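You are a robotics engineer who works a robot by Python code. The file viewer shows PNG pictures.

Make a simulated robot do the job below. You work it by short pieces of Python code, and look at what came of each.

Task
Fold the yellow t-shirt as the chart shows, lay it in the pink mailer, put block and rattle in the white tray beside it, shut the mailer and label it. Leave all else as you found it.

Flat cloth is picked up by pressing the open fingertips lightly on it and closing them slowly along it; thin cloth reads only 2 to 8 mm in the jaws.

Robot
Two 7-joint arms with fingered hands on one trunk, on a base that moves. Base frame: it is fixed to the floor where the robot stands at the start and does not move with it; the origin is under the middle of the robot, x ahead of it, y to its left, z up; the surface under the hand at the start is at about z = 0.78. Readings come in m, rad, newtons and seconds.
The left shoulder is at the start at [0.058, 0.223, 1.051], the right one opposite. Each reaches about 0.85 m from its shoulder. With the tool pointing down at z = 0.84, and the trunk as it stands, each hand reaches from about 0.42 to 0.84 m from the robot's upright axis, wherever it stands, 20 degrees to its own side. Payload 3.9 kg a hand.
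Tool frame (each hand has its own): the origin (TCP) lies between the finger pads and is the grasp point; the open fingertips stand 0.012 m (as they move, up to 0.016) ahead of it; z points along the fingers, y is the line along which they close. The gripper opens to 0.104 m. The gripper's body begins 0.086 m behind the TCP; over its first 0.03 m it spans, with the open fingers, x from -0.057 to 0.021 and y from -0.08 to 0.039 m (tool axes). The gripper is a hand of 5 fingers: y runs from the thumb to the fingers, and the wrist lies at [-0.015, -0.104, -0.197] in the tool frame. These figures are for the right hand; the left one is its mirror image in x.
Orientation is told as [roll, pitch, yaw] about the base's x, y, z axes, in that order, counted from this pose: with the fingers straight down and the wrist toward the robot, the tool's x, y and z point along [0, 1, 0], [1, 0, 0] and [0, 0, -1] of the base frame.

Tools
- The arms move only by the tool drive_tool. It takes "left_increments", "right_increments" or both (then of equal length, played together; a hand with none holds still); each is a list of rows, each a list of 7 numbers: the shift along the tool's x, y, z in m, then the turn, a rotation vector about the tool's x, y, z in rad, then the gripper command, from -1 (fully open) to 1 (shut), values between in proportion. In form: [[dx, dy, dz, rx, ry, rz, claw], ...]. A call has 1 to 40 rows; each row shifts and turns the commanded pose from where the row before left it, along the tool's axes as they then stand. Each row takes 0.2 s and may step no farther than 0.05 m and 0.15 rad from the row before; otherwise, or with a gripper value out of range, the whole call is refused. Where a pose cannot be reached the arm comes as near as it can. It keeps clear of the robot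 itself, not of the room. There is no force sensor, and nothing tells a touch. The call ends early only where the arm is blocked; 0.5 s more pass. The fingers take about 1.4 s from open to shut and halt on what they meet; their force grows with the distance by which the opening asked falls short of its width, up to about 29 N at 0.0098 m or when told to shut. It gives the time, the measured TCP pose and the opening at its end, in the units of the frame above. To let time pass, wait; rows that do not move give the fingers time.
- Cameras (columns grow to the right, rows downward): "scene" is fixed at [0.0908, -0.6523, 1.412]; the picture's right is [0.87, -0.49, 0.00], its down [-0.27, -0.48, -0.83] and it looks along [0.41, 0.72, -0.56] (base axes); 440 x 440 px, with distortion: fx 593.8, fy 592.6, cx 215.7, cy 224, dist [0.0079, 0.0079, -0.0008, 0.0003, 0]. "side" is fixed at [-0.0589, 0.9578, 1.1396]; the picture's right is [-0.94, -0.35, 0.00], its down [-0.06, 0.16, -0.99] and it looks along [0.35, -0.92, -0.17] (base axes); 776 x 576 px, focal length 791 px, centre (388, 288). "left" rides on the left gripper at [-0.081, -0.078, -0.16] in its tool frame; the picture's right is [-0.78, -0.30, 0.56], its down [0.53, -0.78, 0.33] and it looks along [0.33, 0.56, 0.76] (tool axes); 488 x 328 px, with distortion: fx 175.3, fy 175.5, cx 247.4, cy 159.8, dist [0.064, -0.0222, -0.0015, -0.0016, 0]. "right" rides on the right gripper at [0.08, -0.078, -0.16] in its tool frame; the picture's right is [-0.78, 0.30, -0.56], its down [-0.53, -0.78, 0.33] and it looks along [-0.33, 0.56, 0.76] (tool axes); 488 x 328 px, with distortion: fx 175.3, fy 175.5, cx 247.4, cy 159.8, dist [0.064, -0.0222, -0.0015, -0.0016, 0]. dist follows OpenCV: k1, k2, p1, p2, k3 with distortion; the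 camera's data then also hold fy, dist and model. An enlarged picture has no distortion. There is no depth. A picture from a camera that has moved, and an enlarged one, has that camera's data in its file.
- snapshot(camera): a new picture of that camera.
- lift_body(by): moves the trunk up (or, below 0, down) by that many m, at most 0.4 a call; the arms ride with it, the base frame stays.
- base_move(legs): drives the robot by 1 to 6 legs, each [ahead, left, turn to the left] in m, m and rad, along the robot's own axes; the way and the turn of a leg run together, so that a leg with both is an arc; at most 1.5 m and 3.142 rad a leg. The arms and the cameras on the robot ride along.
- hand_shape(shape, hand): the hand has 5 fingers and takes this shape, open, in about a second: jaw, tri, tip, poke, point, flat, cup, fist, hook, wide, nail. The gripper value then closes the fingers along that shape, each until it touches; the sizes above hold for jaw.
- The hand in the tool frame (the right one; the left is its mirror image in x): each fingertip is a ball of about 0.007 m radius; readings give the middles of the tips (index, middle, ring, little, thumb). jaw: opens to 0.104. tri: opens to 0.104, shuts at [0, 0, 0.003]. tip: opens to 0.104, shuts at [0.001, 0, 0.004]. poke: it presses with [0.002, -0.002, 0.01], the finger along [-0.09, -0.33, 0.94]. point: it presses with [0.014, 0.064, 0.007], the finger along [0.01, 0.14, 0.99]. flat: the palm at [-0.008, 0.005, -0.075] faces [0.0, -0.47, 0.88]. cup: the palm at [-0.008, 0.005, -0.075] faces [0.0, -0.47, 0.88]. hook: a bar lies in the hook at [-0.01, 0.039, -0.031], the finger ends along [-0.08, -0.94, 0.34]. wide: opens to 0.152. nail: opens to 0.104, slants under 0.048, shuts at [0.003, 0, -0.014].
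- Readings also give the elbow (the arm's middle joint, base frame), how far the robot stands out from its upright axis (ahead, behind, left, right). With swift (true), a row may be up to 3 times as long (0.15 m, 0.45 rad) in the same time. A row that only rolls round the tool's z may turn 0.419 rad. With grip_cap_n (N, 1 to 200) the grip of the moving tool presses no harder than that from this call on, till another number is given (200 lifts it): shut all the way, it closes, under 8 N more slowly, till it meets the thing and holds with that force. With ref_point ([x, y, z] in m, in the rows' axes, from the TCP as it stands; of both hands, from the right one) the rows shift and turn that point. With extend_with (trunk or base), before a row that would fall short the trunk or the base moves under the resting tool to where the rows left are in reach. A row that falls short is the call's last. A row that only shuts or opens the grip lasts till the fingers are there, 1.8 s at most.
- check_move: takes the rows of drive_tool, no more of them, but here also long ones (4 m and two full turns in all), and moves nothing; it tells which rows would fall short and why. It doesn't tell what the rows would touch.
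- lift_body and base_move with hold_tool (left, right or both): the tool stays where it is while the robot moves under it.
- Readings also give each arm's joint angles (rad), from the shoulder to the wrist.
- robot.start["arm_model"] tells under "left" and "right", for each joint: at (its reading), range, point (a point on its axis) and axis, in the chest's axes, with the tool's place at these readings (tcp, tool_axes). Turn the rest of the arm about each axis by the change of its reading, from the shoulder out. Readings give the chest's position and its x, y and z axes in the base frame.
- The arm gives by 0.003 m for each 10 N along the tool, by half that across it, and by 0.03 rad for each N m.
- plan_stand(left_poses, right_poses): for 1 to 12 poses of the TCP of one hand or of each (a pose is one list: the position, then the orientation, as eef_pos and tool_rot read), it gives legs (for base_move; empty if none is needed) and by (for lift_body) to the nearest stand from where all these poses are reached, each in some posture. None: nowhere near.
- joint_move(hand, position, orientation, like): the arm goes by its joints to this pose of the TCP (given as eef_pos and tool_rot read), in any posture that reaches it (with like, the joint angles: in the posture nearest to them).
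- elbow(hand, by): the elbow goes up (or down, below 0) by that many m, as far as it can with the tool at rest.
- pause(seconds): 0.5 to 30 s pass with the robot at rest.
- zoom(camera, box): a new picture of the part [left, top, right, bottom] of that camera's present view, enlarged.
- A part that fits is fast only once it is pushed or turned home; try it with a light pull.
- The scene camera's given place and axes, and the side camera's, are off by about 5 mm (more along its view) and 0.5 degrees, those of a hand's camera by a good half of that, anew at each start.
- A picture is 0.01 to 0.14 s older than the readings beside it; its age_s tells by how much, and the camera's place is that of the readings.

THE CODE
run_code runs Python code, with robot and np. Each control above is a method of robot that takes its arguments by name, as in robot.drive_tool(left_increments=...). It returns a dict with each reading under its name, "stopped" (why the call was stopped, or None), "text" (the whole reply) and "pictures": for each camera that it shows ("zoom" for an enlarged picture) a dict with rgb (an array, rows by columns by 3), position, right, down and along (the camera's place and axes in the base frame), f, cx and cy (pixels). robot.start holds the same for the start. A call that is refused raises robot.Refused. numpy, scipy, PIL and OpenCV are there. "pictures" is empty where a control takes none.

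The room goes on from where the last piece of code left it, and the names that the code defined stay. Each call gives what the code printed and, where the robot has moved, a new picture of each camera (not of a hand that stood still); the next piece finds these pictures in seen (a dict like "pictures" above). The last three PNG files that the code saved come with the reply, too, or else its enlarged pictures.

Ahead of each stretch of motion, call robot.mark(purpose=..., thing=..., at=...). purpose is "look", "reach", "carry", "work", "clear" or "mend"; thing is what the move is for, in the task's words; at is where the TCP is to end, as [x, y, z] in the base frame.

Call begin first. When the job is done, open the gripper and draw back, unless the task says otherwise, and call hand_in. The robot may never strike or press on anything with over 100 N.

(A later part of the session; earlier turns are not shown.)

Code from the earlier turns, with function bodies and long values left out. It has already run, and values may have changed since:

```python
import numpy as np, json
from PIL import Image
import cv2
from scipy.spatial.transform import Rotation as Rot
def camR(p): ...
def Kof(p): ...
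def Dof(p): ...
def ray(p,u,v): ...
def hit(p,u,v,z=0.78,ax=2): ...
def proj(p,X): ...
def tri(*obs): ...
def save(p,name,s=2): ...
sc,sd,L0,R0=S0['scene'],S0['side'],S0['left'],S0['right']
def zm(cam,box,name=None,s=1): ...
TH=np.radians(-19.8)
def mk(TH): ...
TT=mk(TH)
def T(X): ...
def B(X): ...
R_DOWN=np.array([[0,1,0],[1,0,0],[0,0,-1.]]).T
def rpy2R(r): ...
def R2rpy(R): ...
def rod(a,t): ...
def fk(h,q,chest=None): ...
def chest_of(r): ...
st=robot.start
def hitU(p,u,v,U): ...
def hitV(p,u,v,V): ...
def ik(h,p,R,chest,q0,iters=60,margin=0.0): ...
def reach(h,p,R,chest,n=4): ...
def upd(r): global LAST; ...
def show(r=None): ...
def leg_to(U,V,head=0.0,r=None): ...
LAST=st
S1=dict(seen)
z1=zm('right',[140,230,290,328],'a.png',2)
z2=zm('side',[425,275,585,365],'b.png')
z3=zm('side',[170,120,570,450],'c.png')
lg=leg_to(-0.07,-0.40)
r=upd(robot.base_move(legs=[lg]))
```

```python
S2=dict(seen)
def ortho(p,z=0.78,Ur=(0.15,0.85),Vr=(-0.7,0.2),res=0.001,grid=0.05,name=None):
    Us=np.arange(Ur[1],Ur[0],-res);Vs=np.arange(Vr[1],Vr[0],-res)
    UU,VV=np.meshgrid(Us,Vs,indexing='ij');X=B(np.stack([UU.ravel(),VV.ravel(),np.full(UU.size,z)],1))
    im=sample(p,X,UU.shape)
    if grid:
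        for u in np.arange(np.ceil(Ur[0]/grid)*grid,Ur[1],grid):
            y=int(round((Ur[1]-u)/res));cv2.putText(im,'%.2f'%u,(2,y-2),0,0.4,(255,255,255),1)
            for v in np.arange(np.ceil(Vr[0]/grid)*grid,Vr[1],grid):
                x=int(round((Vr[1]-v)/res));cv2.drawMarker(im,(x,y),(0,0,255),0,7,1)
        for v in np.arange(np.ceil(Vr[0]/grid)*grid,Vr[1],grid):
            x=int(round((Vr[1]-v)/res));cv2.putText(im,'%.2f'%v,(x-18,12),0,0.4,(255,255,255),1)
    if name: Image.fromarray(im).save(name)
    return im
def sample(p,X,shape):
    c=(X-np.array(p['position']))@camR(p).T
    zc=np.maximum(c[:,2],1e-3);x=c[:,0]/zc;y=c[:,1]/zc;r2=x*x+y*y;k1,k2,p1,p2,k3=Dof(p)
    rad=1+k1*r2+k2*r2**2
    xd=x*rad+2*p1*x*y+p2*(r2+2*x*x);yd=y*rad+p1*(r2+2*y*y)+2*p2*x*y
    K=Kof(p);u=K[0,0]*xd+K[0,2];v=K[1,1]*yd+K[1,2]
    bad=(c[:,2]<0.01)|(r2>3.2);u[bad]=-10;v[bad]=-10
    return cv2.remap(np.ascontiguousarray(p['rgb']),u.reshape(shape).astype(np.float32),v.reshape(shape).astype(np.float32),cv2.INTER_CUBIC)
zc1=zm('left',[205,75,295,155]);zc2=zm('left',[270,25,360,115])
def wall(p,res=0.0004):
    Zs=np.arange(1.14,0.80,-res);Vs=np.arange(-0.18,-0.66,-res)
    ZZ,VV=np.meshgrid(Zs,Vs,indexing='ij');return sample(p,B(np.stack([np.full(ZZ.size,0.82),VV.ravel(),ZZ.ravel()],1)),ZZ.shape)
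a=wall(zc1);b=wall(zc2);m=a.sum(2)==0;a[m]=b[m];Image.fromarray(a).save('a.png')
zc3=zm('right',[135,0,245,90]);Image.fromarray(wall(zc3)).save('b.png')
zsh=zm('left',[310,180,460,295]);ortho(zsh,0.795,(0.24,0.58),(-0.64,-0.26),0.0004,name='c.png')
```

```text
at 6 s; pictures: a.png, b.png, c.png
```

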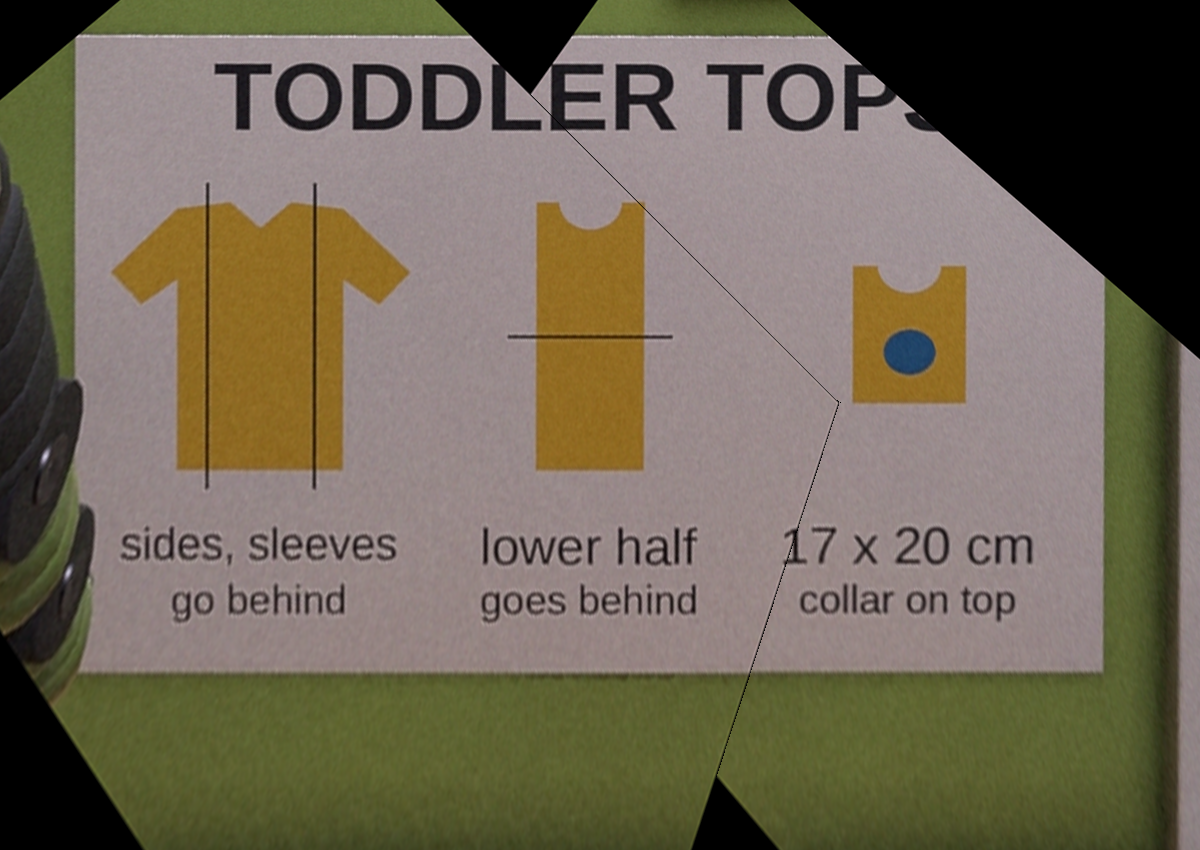

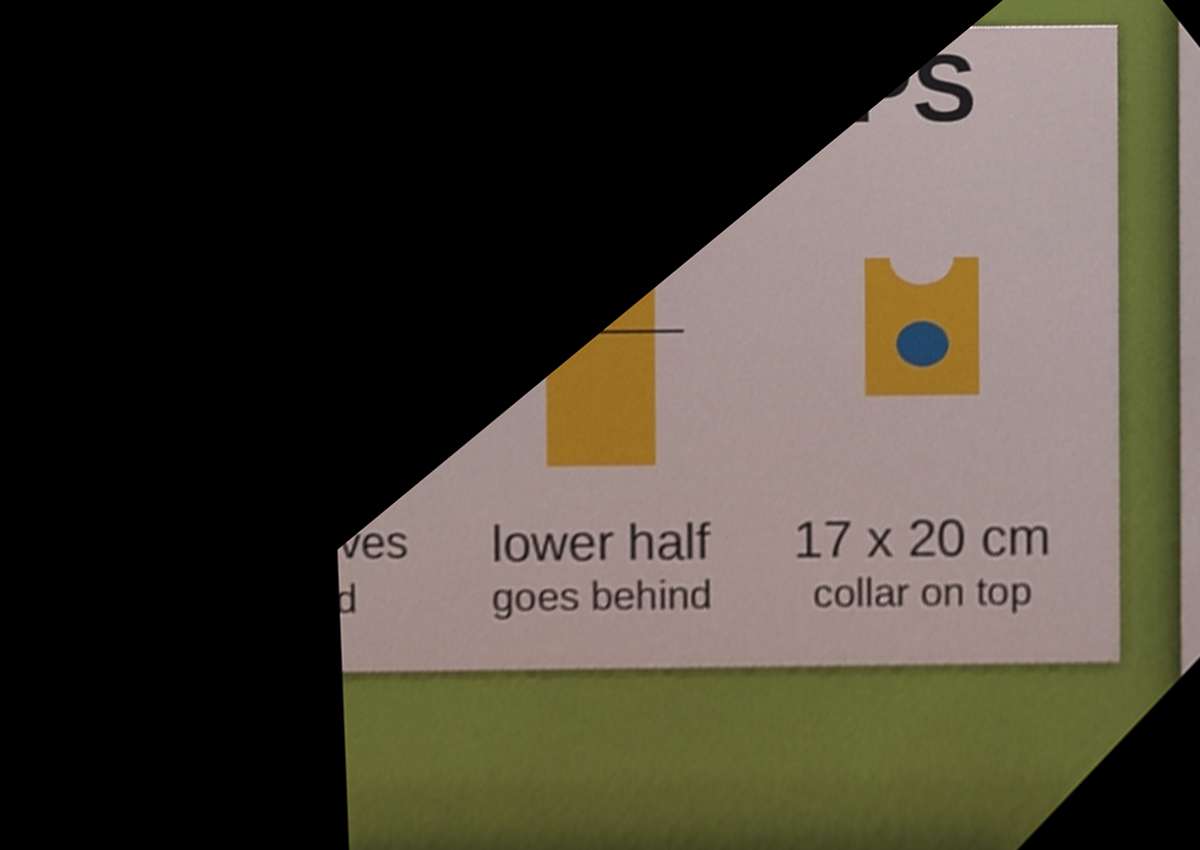

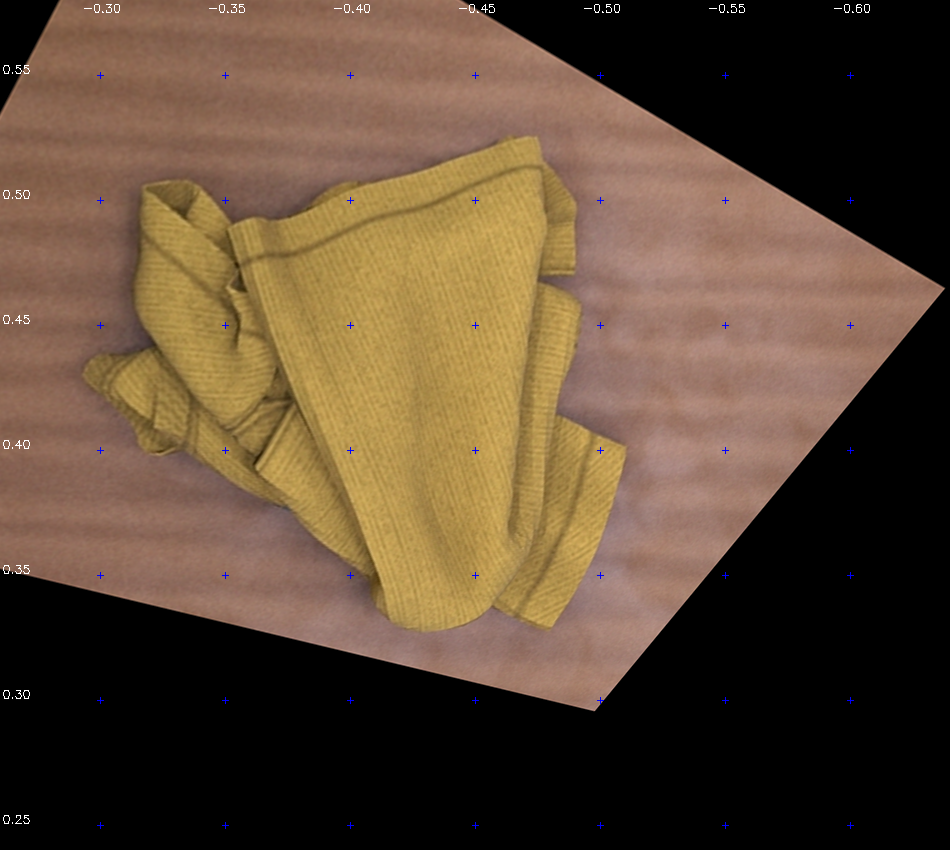

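```python
zr=zm('right',[0,75,125,195],'a.png',3)
zl=zm('left',[312,185,402,275],'b.png',3)
zs=zm('side',[440,285,572,355],'c.png',2)
```

```text
at 6 s; pictures: a.png, b.png, c.png
```

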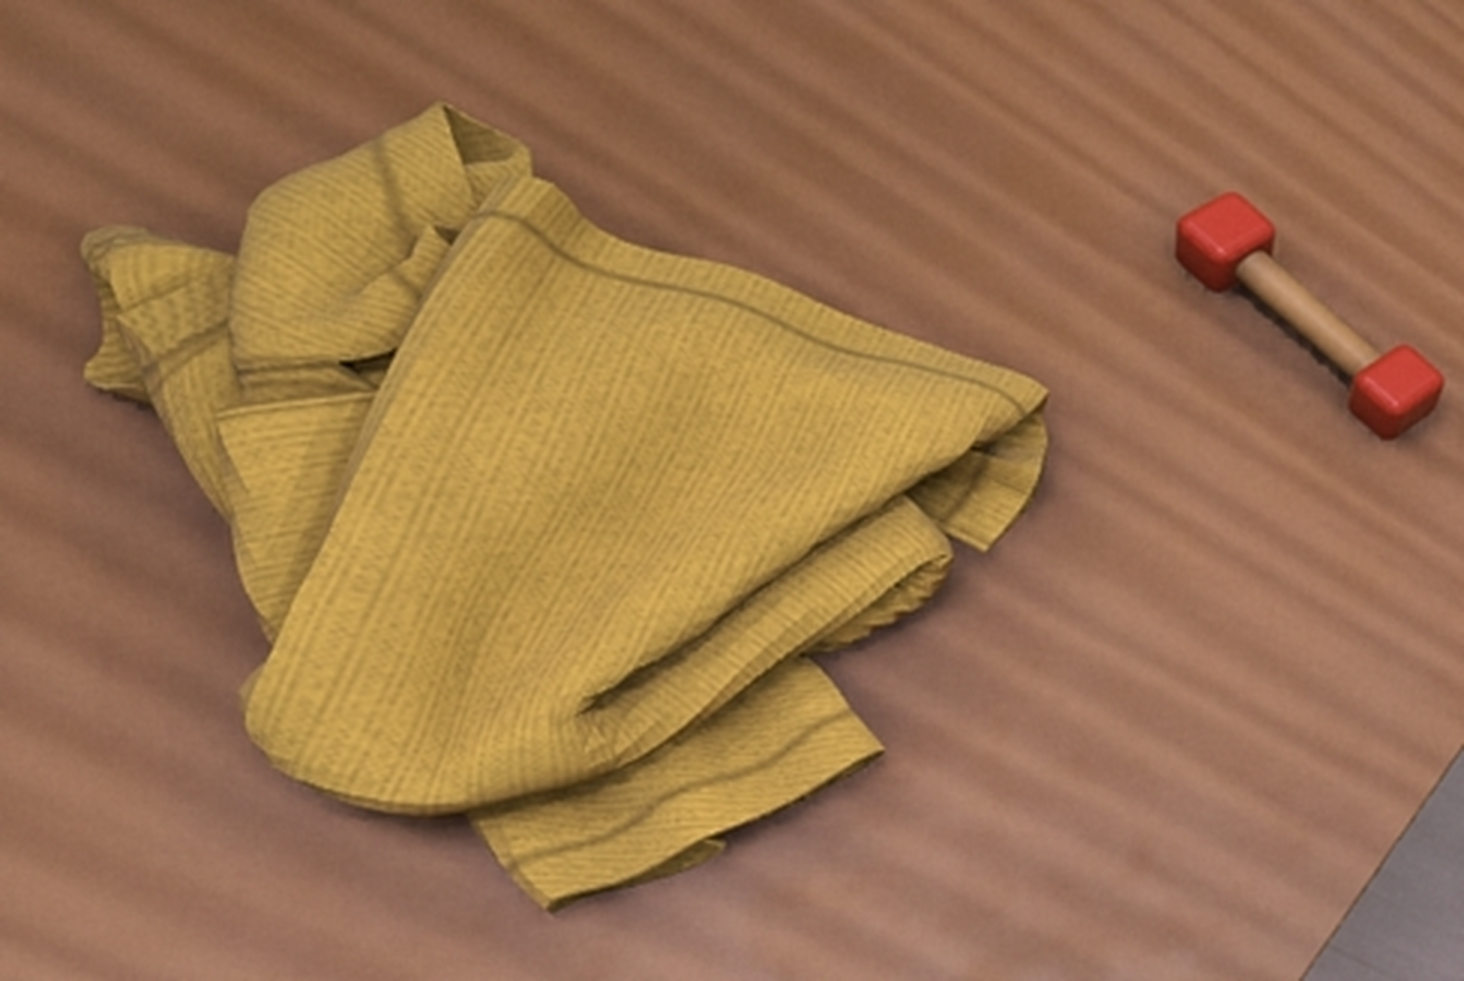

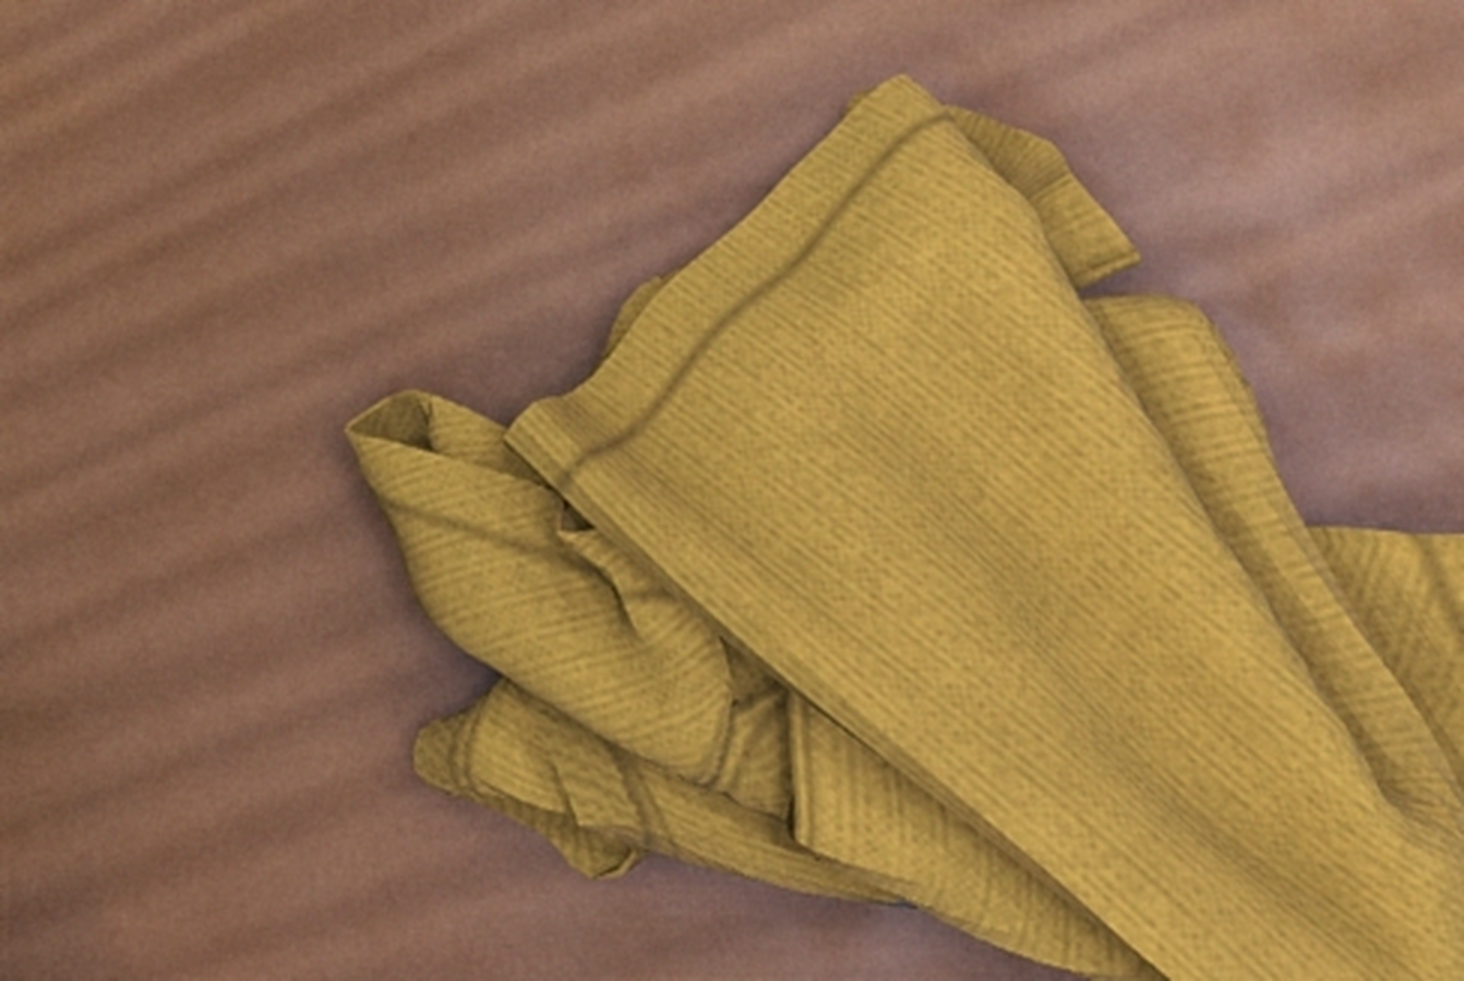

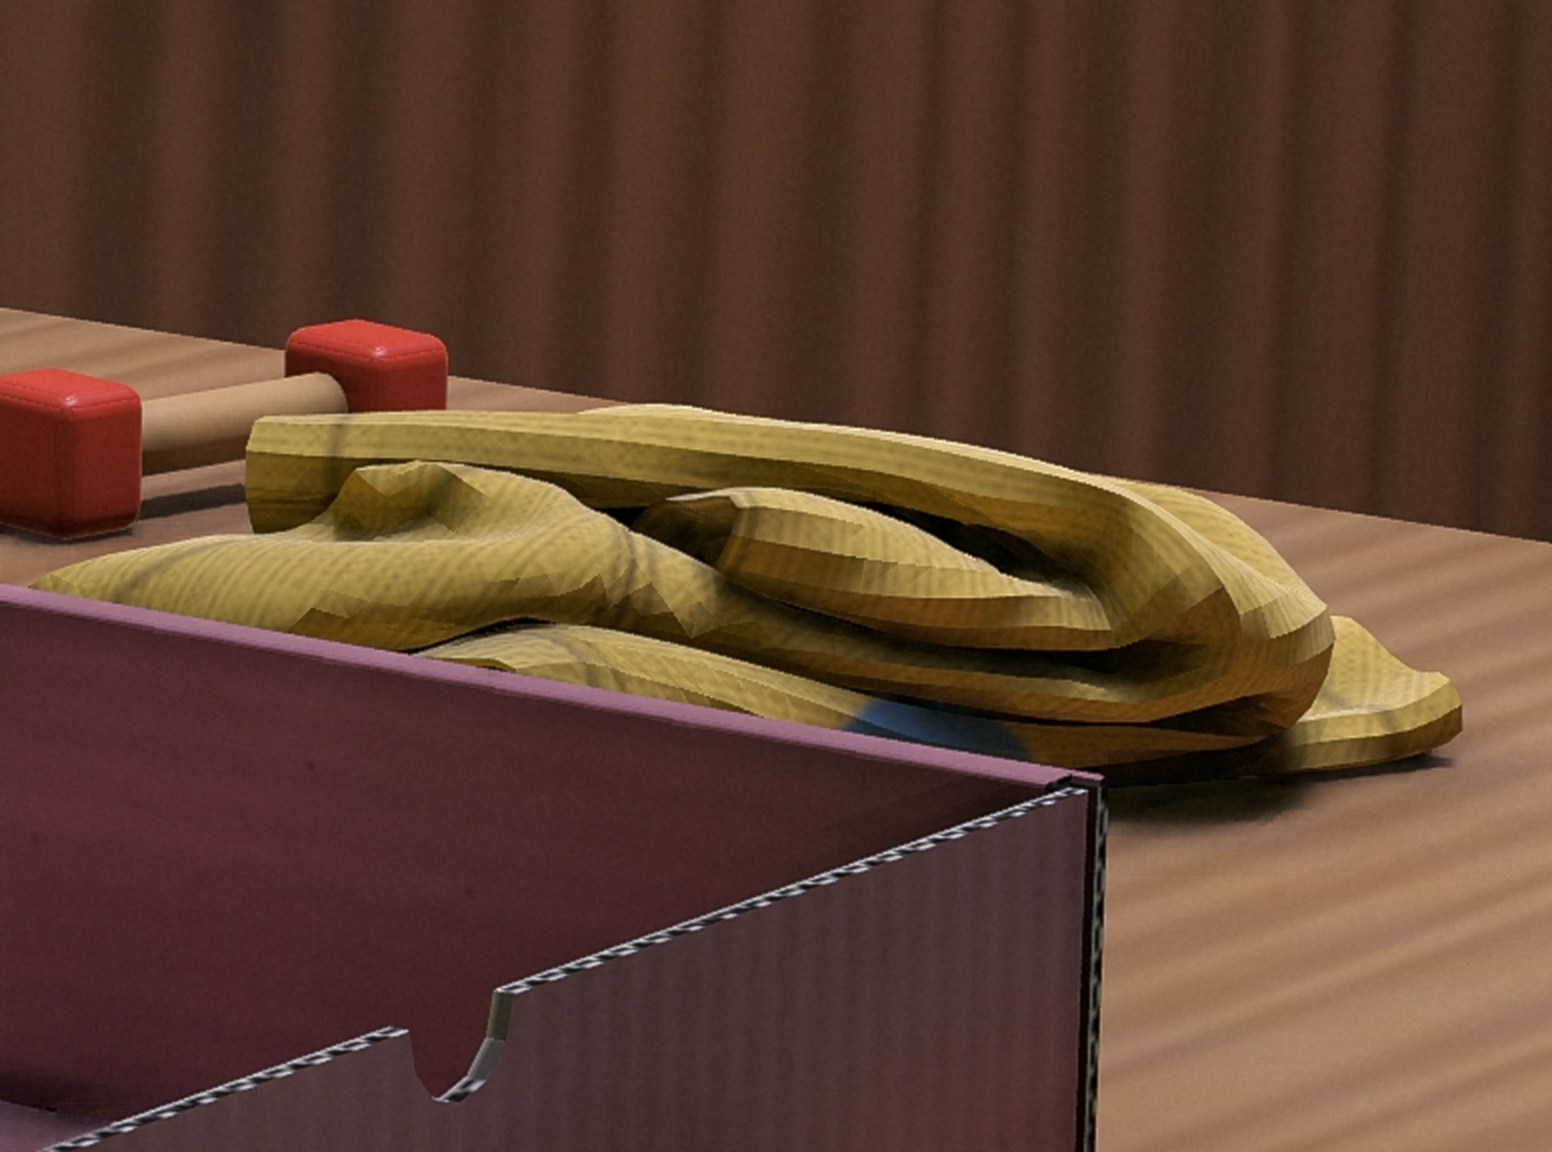

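```python
def tt(*obs):
    X,e=tri(*obs);return T(X),e
zl2=zm('left',[375,205,465,295],'b.png',3)
print('sleeveA tip',tt((zr,443/3,103/3),(zl,347/3,430/3)))
print('hem left',tt((zr,523/3,178/3),(zl,506/3,436/3)))
print('hem right',tt((zr,1046/3,390/3),(zl,903/3,75/3)))
print('hem corner',tt((zr,987/3,551/3),(zl,1141/3,259/3)))
print('armpit',tt((zr,220/3,412/3),(zl,797/3,842/3)))
print('collar',tt((zr,87/3,375/3),(zl,600/3,878/3)))
zc_l=zm('left',[335,65,395,125],'a.png',1);zc_r=zm('right',[180,72,240,132],'c.png',1)
```

```text
sleeveA tip (array([ 0.504 , -0.3206,  0.8075]), [0.0014, 0.0014])
hem left (array([ 0.4873, -0.3572,  0.8266]), [0.0028, 0.0028])
hem right (array([ 0.526 , -0.4753,  0.7961]), [0.0018, 0.0018])
hem corner (array([ 0.4731, -0.4925,  0.7792]), [0.002, 0.002])
armpit (array([ 0.3956, -0.3661,  0.828 ]), [0.0013, 0.0013])
collar (array([ 0.399 , -0.3188,  0.7847]), [0.0013, 0.0013])
at 6 s; pictures: b.png, a.png, c.png
```

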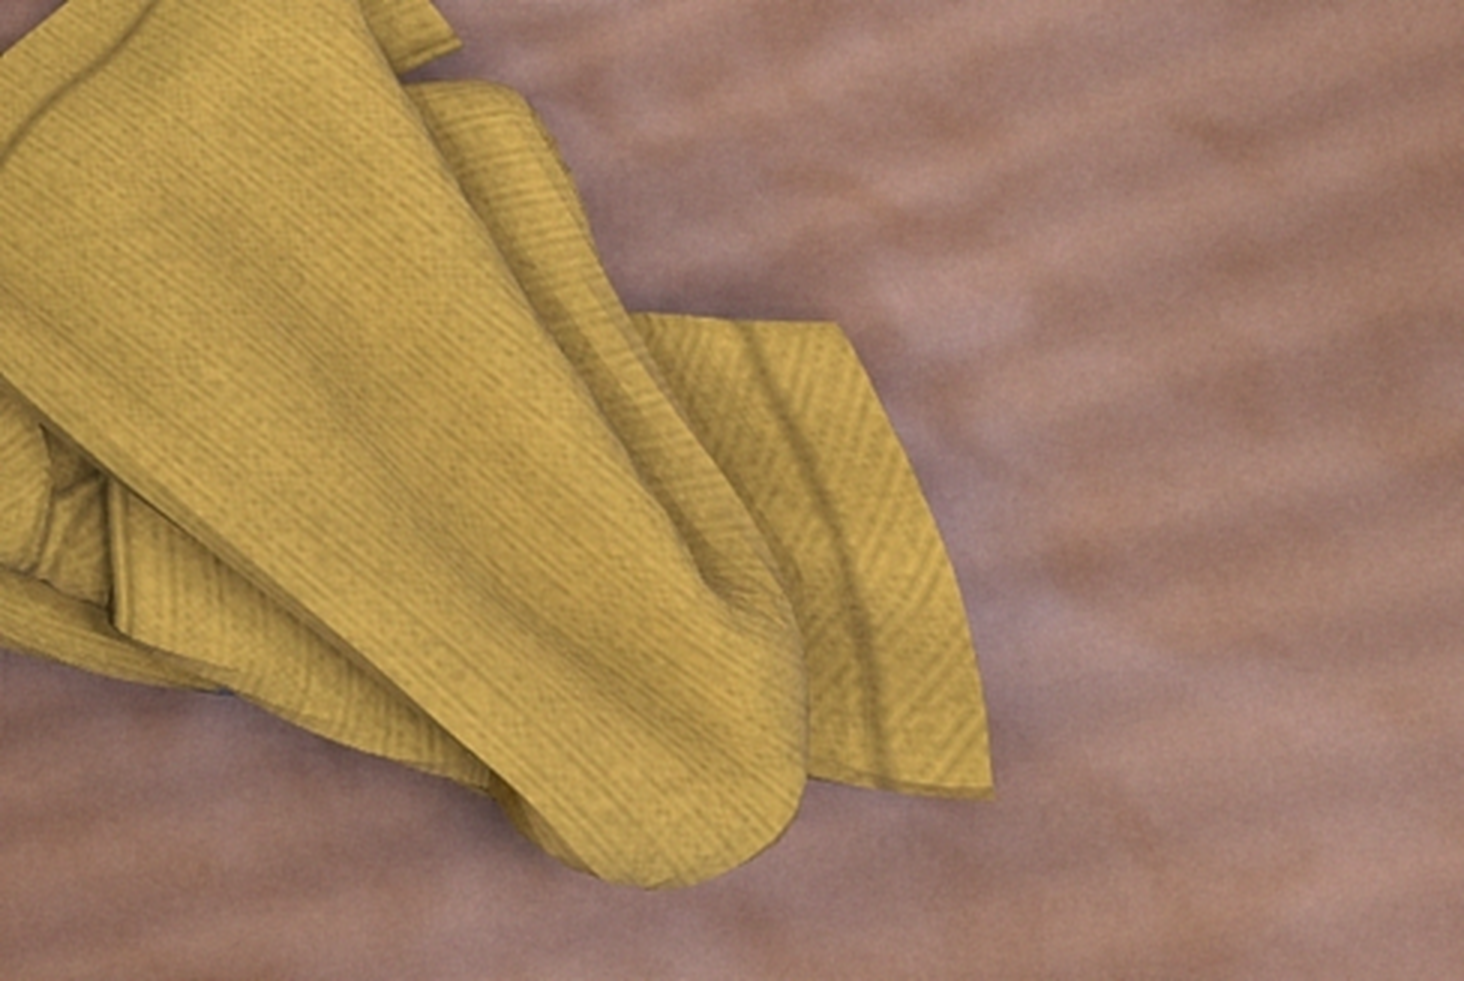

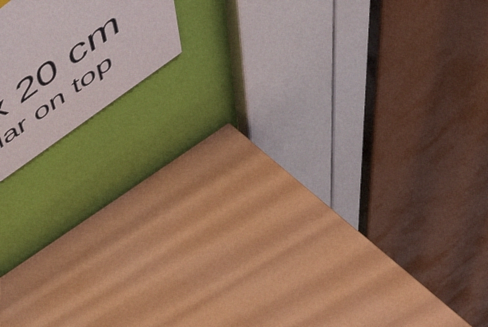

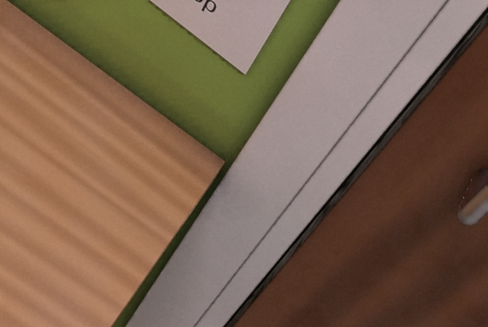

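```python
print('corner',tt((zc_l,231,124),(zc_r,224,160)))
print('cuffB far',tt((zr,885/3,750/3),(zl2,837/3,323/3)))
print('cuffB near',tt((zr,551/3,911/3),(zl2,994/3,798/3)))
print('corner FL',tt((L0,328,82),(S1['left'],340,123),(S1['right'],172,92)))
print('front right',T(hit(S2['right'],71,291,0.779)),T(hit(S2['side'],677,333,0.779)))
print('sleeveA bump',tt((zr,432/3,228/3),(zl,562/3,531/3)))
print('sleeveA seam',tt((zr,236/3,366/3),(zl,715/3,783/3)))
print('sleeveA far',tt((zr,527/3,150/3),(zl,415/3,391/3)))
for n,uv in dict(a=(1225,220),b=(1400,372)).items(): print('rattle',T(hit(zr,uv[0]/3,uv[1]/3,0.803)))
```

```text
corner (array([ 0.8256, -0.6451,  0.7855]), [0.0036, 0.0036])
cuffB far (array([ 0.4019, -0.5132,  0.7836]), [0.0017, 0.0017])
cuffB near (array([ 0.3268, -0.4818,  0.7817]), [0.0017, 0.0017])
corner FL (array([0.8266, 0.1513, 0.7789]), [0.0025, 0.0025, 0.0046])
front right [ 0.1721 -0.6505  0.779 ] [ 0.1829 -0.6706  0.779 ]
sleeveA bump (array([ 0.4635, -0.3564,  0.8263]), [0.0011, 0.0011])
sleeveA seam (array([ 0.4091, -0.3568,  0.8223]), [0.0007, 0.0007])
sleeveA far (array([ 0.5061, -0.3395,  0.8034]), [0.0012, 0.0012])
rattle [ 0.619  -0.4773  0.803 ]
rattle [ 0.6043 -0.5547  0.803 ]
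at 6 s; pictures: none, as the robot has not moved
```

```python
from scipy.interpolate import PchipInterpolator
from scipy.spatial.transform import RotationSpline, Slerp
ZT=0.779
def RT(roll=0,pitch=0,yaw=0):
    "tool rotation (table frame); degrees; yaw about z last, so roll/pitch are about the hand's own level axes"
    return Rot.from_euler('xyz',np.radians([roll,pitch,yaw])).as_matrix()@R_DOWN
def gv(gap): return float(np.clip(1-gap/0.052,-1,1))
CMD={}
GRIP={'left':-1.0,'right':-1.0}
def meas(h,r=None):
    r=r or LAST
    return T(r[h+'_eef_pos']),TT@rpy2R(r[h+'_tool_rot'])
def sync(h=None):
    for k in ([h] if h else ['left','right']): CMD[k]=meas(k)
def W(p=None,R=None,g=None,n=None,d=None): return dict(p=p,R=R,g=g,n=n,d=d)
def plan(h,wps,v=0.04,w=0.12):
    p,R=CMD[h];g=GRIP[h];Ps=[p];Rs=[R];Gs=[g];ts=[0]
    for wp in wps:
        p2=np.array(wp['p'],float) if wp['p'] is not None else (p+np.array(wp['d']) if wp['d'] is not None else p)
        R2=wp['R'] if wp['R'] is not None else R; g2=wp['g'] if wp['g'] is not None else g
        n=wp['n'] or max(1,int(np.ceil(max(np.linalg.norm(p2-p)/v,Rot.from_matrix(R.T@R2).magnitude()/w))))
        Ps.append(p2);Rs.append(R2);Gs.append(g2);ts.append(ts[-1]+n);p,R,g=p2,R2,g2
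    t=np.arange(ts[-1]+1)
    P=PchipInterpolator(ts,np.array(Ps))(t) if len(ts)>2 else np.array([np.interp(t,ts,np.array(Ps)[:,i]) for i in range(3)]).T
    RR=Slerp(ts,Rot.from_matrix(np.array(Rs)))(t).as_matrix()
    return P,RR,np.interp(t,ts,Gs)
def rows_of(P,RR,G):
    out=[]
    for k in range(len(P)-1):
        out.append([*(RR[k].T@(P[k+1]-P[k])),*Rot.from_matrix(RR[k].T@RR[k+1]).as_rotvec(),G[k+1]])
    return np.array(out)
def build(left=None,right=None,**kw):
    pl={h:(plan(h,w,**kw) if isinstance(w,list) else w) for h,w in (('left',left),('right',right)) if w is not None}
    N=max(len(x[0]) for x in pl.values())
    for h,(P,RR,G) in pl.items():
        k=N-len(P); pl[h]=(np.vstack([P]+[P[-1:]]*k),np.concatenate([RR]+[RR[-1:]]*k),np.r_[G,[G[-1]]*k])
    return pl
def chk(left=None,right=None,**kw):
    pl=build(left,right,**kw);a={h+'_increments':rows_of(*x) for h,x in pl.items()}
    for k,x in a.items(): print(k,len(x),'max',np.linalg.norm(x[:,:3],axis=1).max().round(4),np.linalg.norm(x[:,3:6],axis=1).max().round(3))
    r=robot.check_move(**{k:x[:40].tolist() for k,x in a.items()});print(r['text'][:900]);return pl
def go(left=None,right=None,opts={},quiet=False,**kw):
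    pl=build(left,right,**kw);a={h:rows_of(*x) for h,x in pl.items()};N=len(next(iter(a.values())))
    for i in range(0,N,40):
        r=upd(robot.drive_tool(**{h+'_increments':x[i:i+40].tolist() for h,x in a.items()},**opts))
        j=min(i+40,N)
        for h,(P,RR,G) in pl.items():
            CMD[h]=(P[j],RR[j]);GRIP[h]=float(G[j])
        if r['stopped']: print(r['text'][:600]);break
    for h in pl:
        p,R=meas(h);e=p-CMD[h][0];ea=Rot.from_matrix(R@CMD[h][1].T).as_rotvec()
        if not quiet or np.linalg.norm(e)>0.004: print(h,'at',p,'err',e,'rot err',ea,'gap',r[h+'_finger_gap'],'elb',T(r[h+'_elbow']))
        if r['stopped'] or np.linalg.norm(e)>0.015: print('RESYNC',h,r['text'][:300]);sync(h)
    return r
sync()
wl=[W([0.492,-0.335,0.90],RT(),gv(0.056),n=14),W([0.492,-0.335,0.80],n=5)]
wr=[W([0.369,-0.489,0.89],RT(0,0,-22),gv(0.1),n=14),W([0.369,-0.489,0.793],n=5)]
pl=chk(wl,wr)
```

```text
left_increments 19 max 0.0226 0.0
right_increments 19 max 0.039 0.027
every row is in reach
left fingertips at the last pose, as now bent (base frame): [[0.402, -0.506, 0.798], [0.409, -0.49, 0.797], [0.415, -0.475, 0.801], [0.418, -0.46, 0.82], [0.294, -0.461, 0.799]]
right fingertips at the last pose, as now bent (base frame): [[0.229, -0.618, 0.791], [0.218, -0.631, 0.79], [0.207, -0.644, 0.794], [0.196, -0.653, 0.813], [0.138, -0.544, 0.792]]
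at 6 s; pictures: scene, side
```

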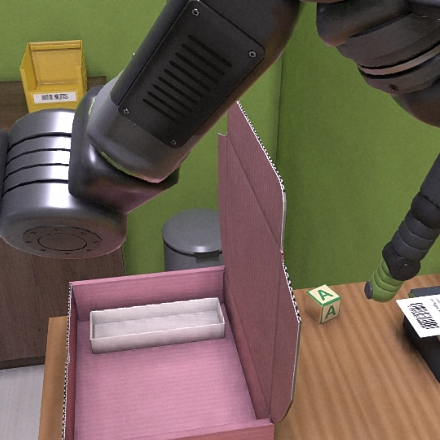

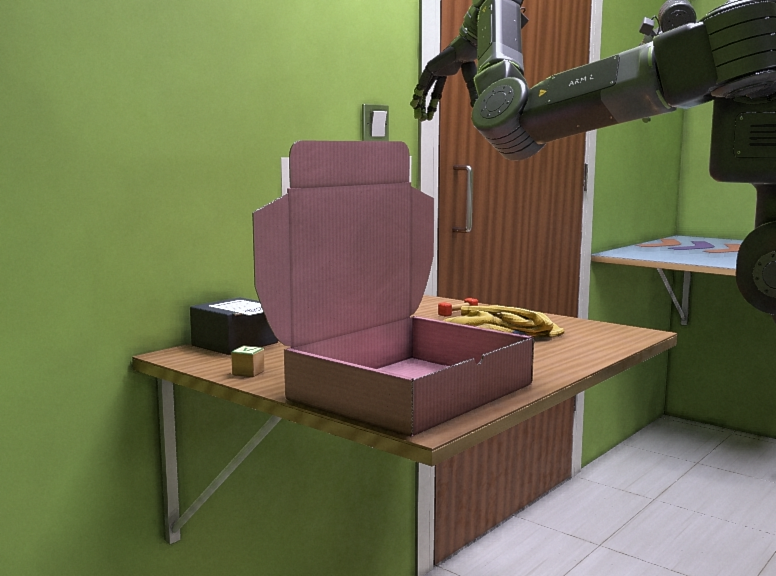

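```python
def mark(p,thing,at): robot.mark(purpose=p,thing=thing,at=[float(x) for x in B(at)])
mark('reach','yellow t-shirt',[0.492,-0.335,0.80])
r=go([W([0.492,-0.335,0.875],RT(),gv(0.056),n=12)],[W([0.369,-0.492,0.865],RT(0,0,-22),gv(0.1),n=12)]);show()
def boxof(p,X,m=10):
    uv=proj(p,B(X));h,w=p['rgb'].shape[:2]
    return [int(max(0,uv[:,0].min()-m)),int(max(0,uv[:,1].min()-m)),int(min(w,uv[:,0].max()+m)),int(min(h,uv[:,1].max()+m))]
def snap(cam): return robot.snapshot(camera=cam)['pictures'][cam]
def zat(cam,X,rad,name=None,s=2):
    p=snap(cam);X=np.array(X,float);c=proj(p,B(X))[0];d=np.linalg.norm(B(X)-p['position']);k=p['f']*rad/d;h,w=p['rgb'].shape[:2]
    k2=k*w/h
    return zm(cam,[int(max(0,c[0]-k2)),int(max(0,c[1]-k)),int(min(w,c[0]+k2)),int(min(h,c[1]+k))],name,s)
zl=zat('left',[0.47,-0.35,0.82],0.09,'a.png');zr=zat('right',[0.37,-0.48,0.79],0.09,'b.png')
```

```text
left at [ 0.4918 -0.3331  0.8757] err [-0.0002  0.0019  0.0007] rot err [-0.     -0.002  -0.0004] gap 0.0555 elb [ 0.1835 -0.0934  1.051 ]
right at [ 0.3691 -0.4899  0.866 ] err [0.0001 0.0021 0.001 ] rot err [-0.0011  0.0026 -0.0015] gap 0.0947 elb [ 0.1246 -0.7268  1.013 ]
left T [ 0.4918 -0.3331  0.8757] rot [ 0.    -0.002 -0.346] gap 0.0555 elb [ 0.1835 -0.0934  1.051 ] q [0.82, 0.281, -1.018, 1.422, 0.305, -1.285, 0.929]
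right T [ 0.3691 -0.4899  0.866 ] rot [-0.002  0.002 -0.731] gap 0.0947 elb [ 0.1246 -0.7268  1.013 ] q [0.604, 0.407, -1.054, 1.869, 0.082, -1.71, 1.386]
base T [-0.0678 -0.3878] -0.024339711526479776 chest [-0.0959 -0.3904  1.2604] trunk [-0.375, 0.016] t 9.9
at 10 s; pictures: scene, right, left, side, a.png, b.png
```

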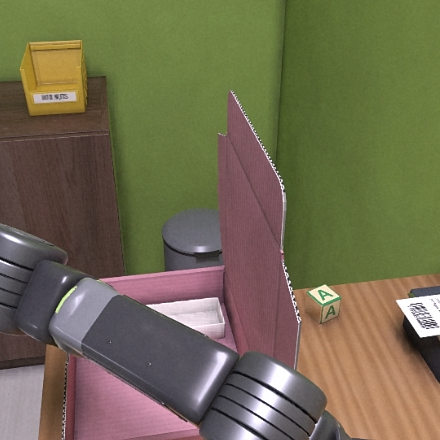

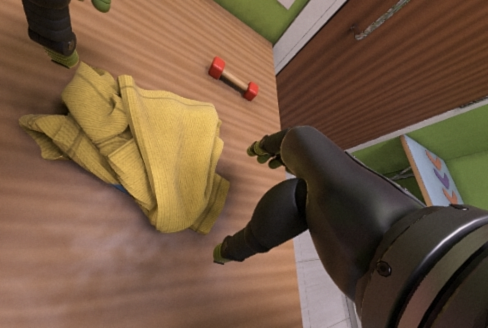

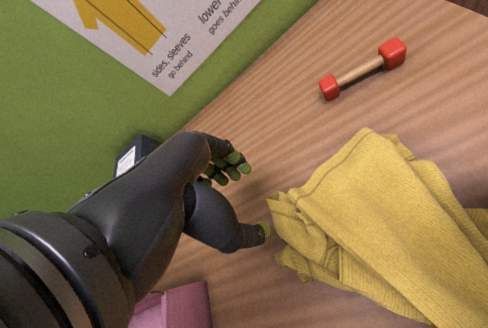

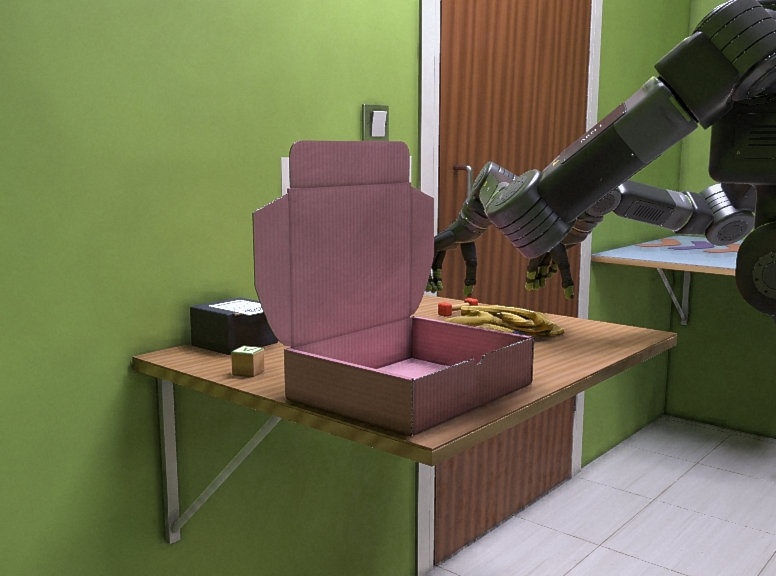

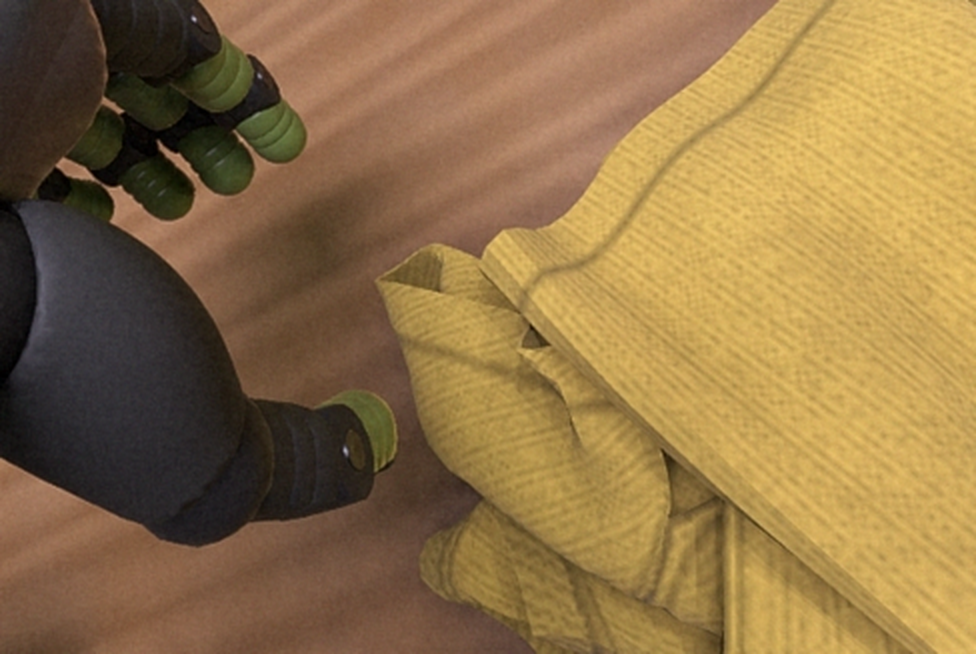

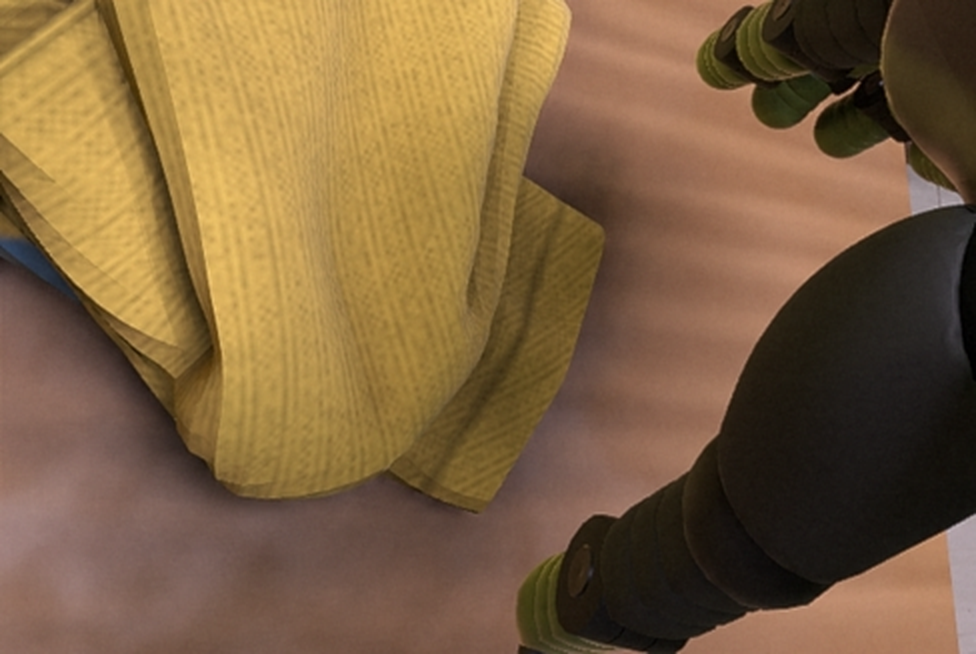

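```python
for uv in [(604,230),(482,512),(388,470),(524,176),(555,390)]: print('B',T(hit(zr,uv[0]/2,uv[1]/2,0.784)))
for uv in [(490,320),(510,230),(460,390)]: print('heap edge',T(hit(zr,uv[0]/2,uv[1]/2,0.81)))
for uv,z in [((376,280),0.807),((438,244),0.803),((430,450),0.80),((524,348),0.826),((482,258),0.826)]: print('A',T(hit(zl,uv[0]/2,uv[1]/2,z)))
zr_h=zm('right',[5,45,150,195],'a.png',3)
print(LAST['left_fingertips'],LAST['right_fingertips'])
```

```text
B [ 0.4038 -0.5186  0.784 ]
B [ 0.3273 -0.4863  0.784 ]
B [ 0.3369 -0.4619  0.784 ]
B [ 0.4161 -0.4923  0.784 ]
B [ 0.3574 -0.5048  0.784 ]
heap edge [ 0.3693 -0.4746  0.81  ]
heap edge [ 0.3919 -0.4782  0.81  ]
heap edge [ 0.353  -0.4685  0.81  ]
A [ 0.5037 -0.3192  0.807 ]
A [ 0.5055 -0.34    0.803 ]
A [ 0.4563 -0.3128  0.8   ]
A [ 0.463  -0.3563  0.826 ]
A [ 0.4872 -0.3565  0.826 ]
[[-0.0062, 0.0352, 0.0035], [0.0111, 0.0351, 0.005], [0.0277, 0.0356, -0.0002], [0.0427, 0.0368, -0.0124], [-0.0002, -0.036, 0.0031]] [[0.0058, 0.0574, 0.0035], [-0.011, 0.0571, 0.0043], [-0.027, 0.0572, -0.0001], [-0.0416, 0.053, -0.0169], [0.0002, -0.0572, 0.0024]]
at 10 s; pictures: a.png
```

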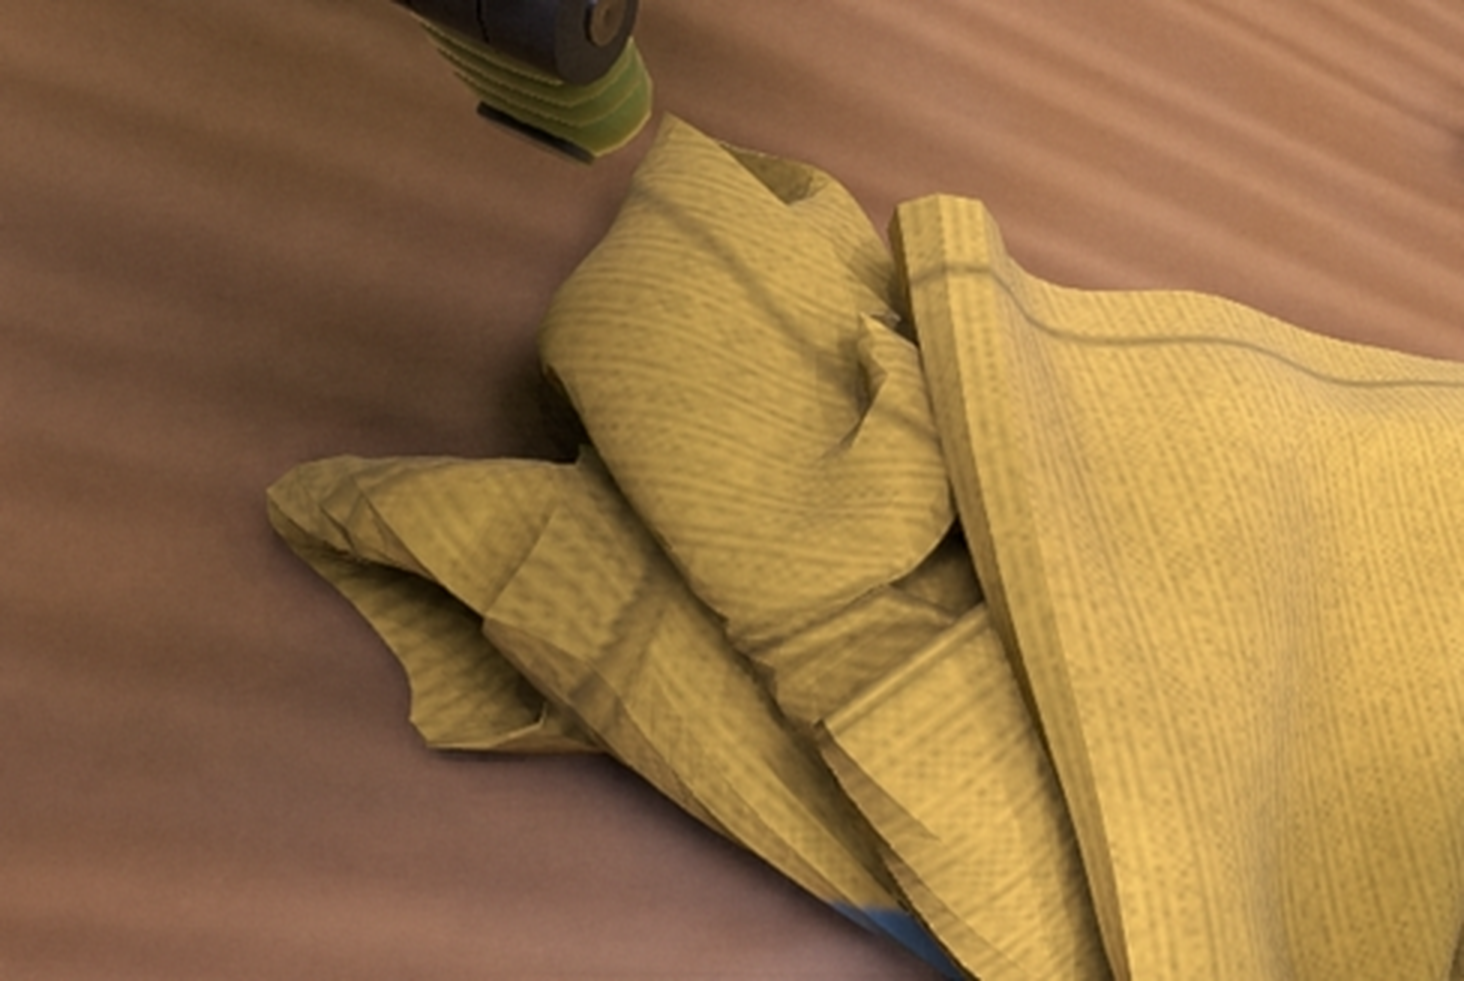

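```python
r=go([W([0.488,-0.334,0.815],n=3),W([0.488,-0.334,0.797],n=3)],[W([0.370,-0.492,0.81],n=3),W([0.370,-0.492,0.7905],n=3)])
print(r['left_fingertips'],r['right_fingertips'])
zl=zat('left',[0.485,-0.335,0.80],0.06,'a.png');zr=zat('right',[0.37,-0.49,0.785],0.07,'b.png')
```

```text
left at [ 0.4876 -0.3326  0.7986] err [-0.0004  0.0014  0.0016] rot err [-0.002   0.     -0.0014] gap 0.0555 elb [ 0.1676 -0.1055  1.031 ]
right at [ 0.3697 -0.4898  0.7917] err [-0.0003  0.0022  0.0012] rot err [-0.0011  0.0026 -0.0015] gap 0.0947 elb [ 0.1067 -0.7215  0.999 ]
[[-0.0062, 0.0352, 0.0035], [0.0111, 0.0351, 0.005], [0.0277, 0.0356, -0.0002], [0.0427, 0.0368, -0.0124], [-0.0002, -0.036, 0.0031]] [[0.0058, 0.0574, 0.0035], [-0.011, 0.0571, 0.0043], [-0.027, 0.0572, -0.0001], [-0.0433, 0.0556, -0.0179], [0.0002, -0.0572, 0.0024]]
at 12 s; pictures: scene, right, left, side, a.png, b.png
```

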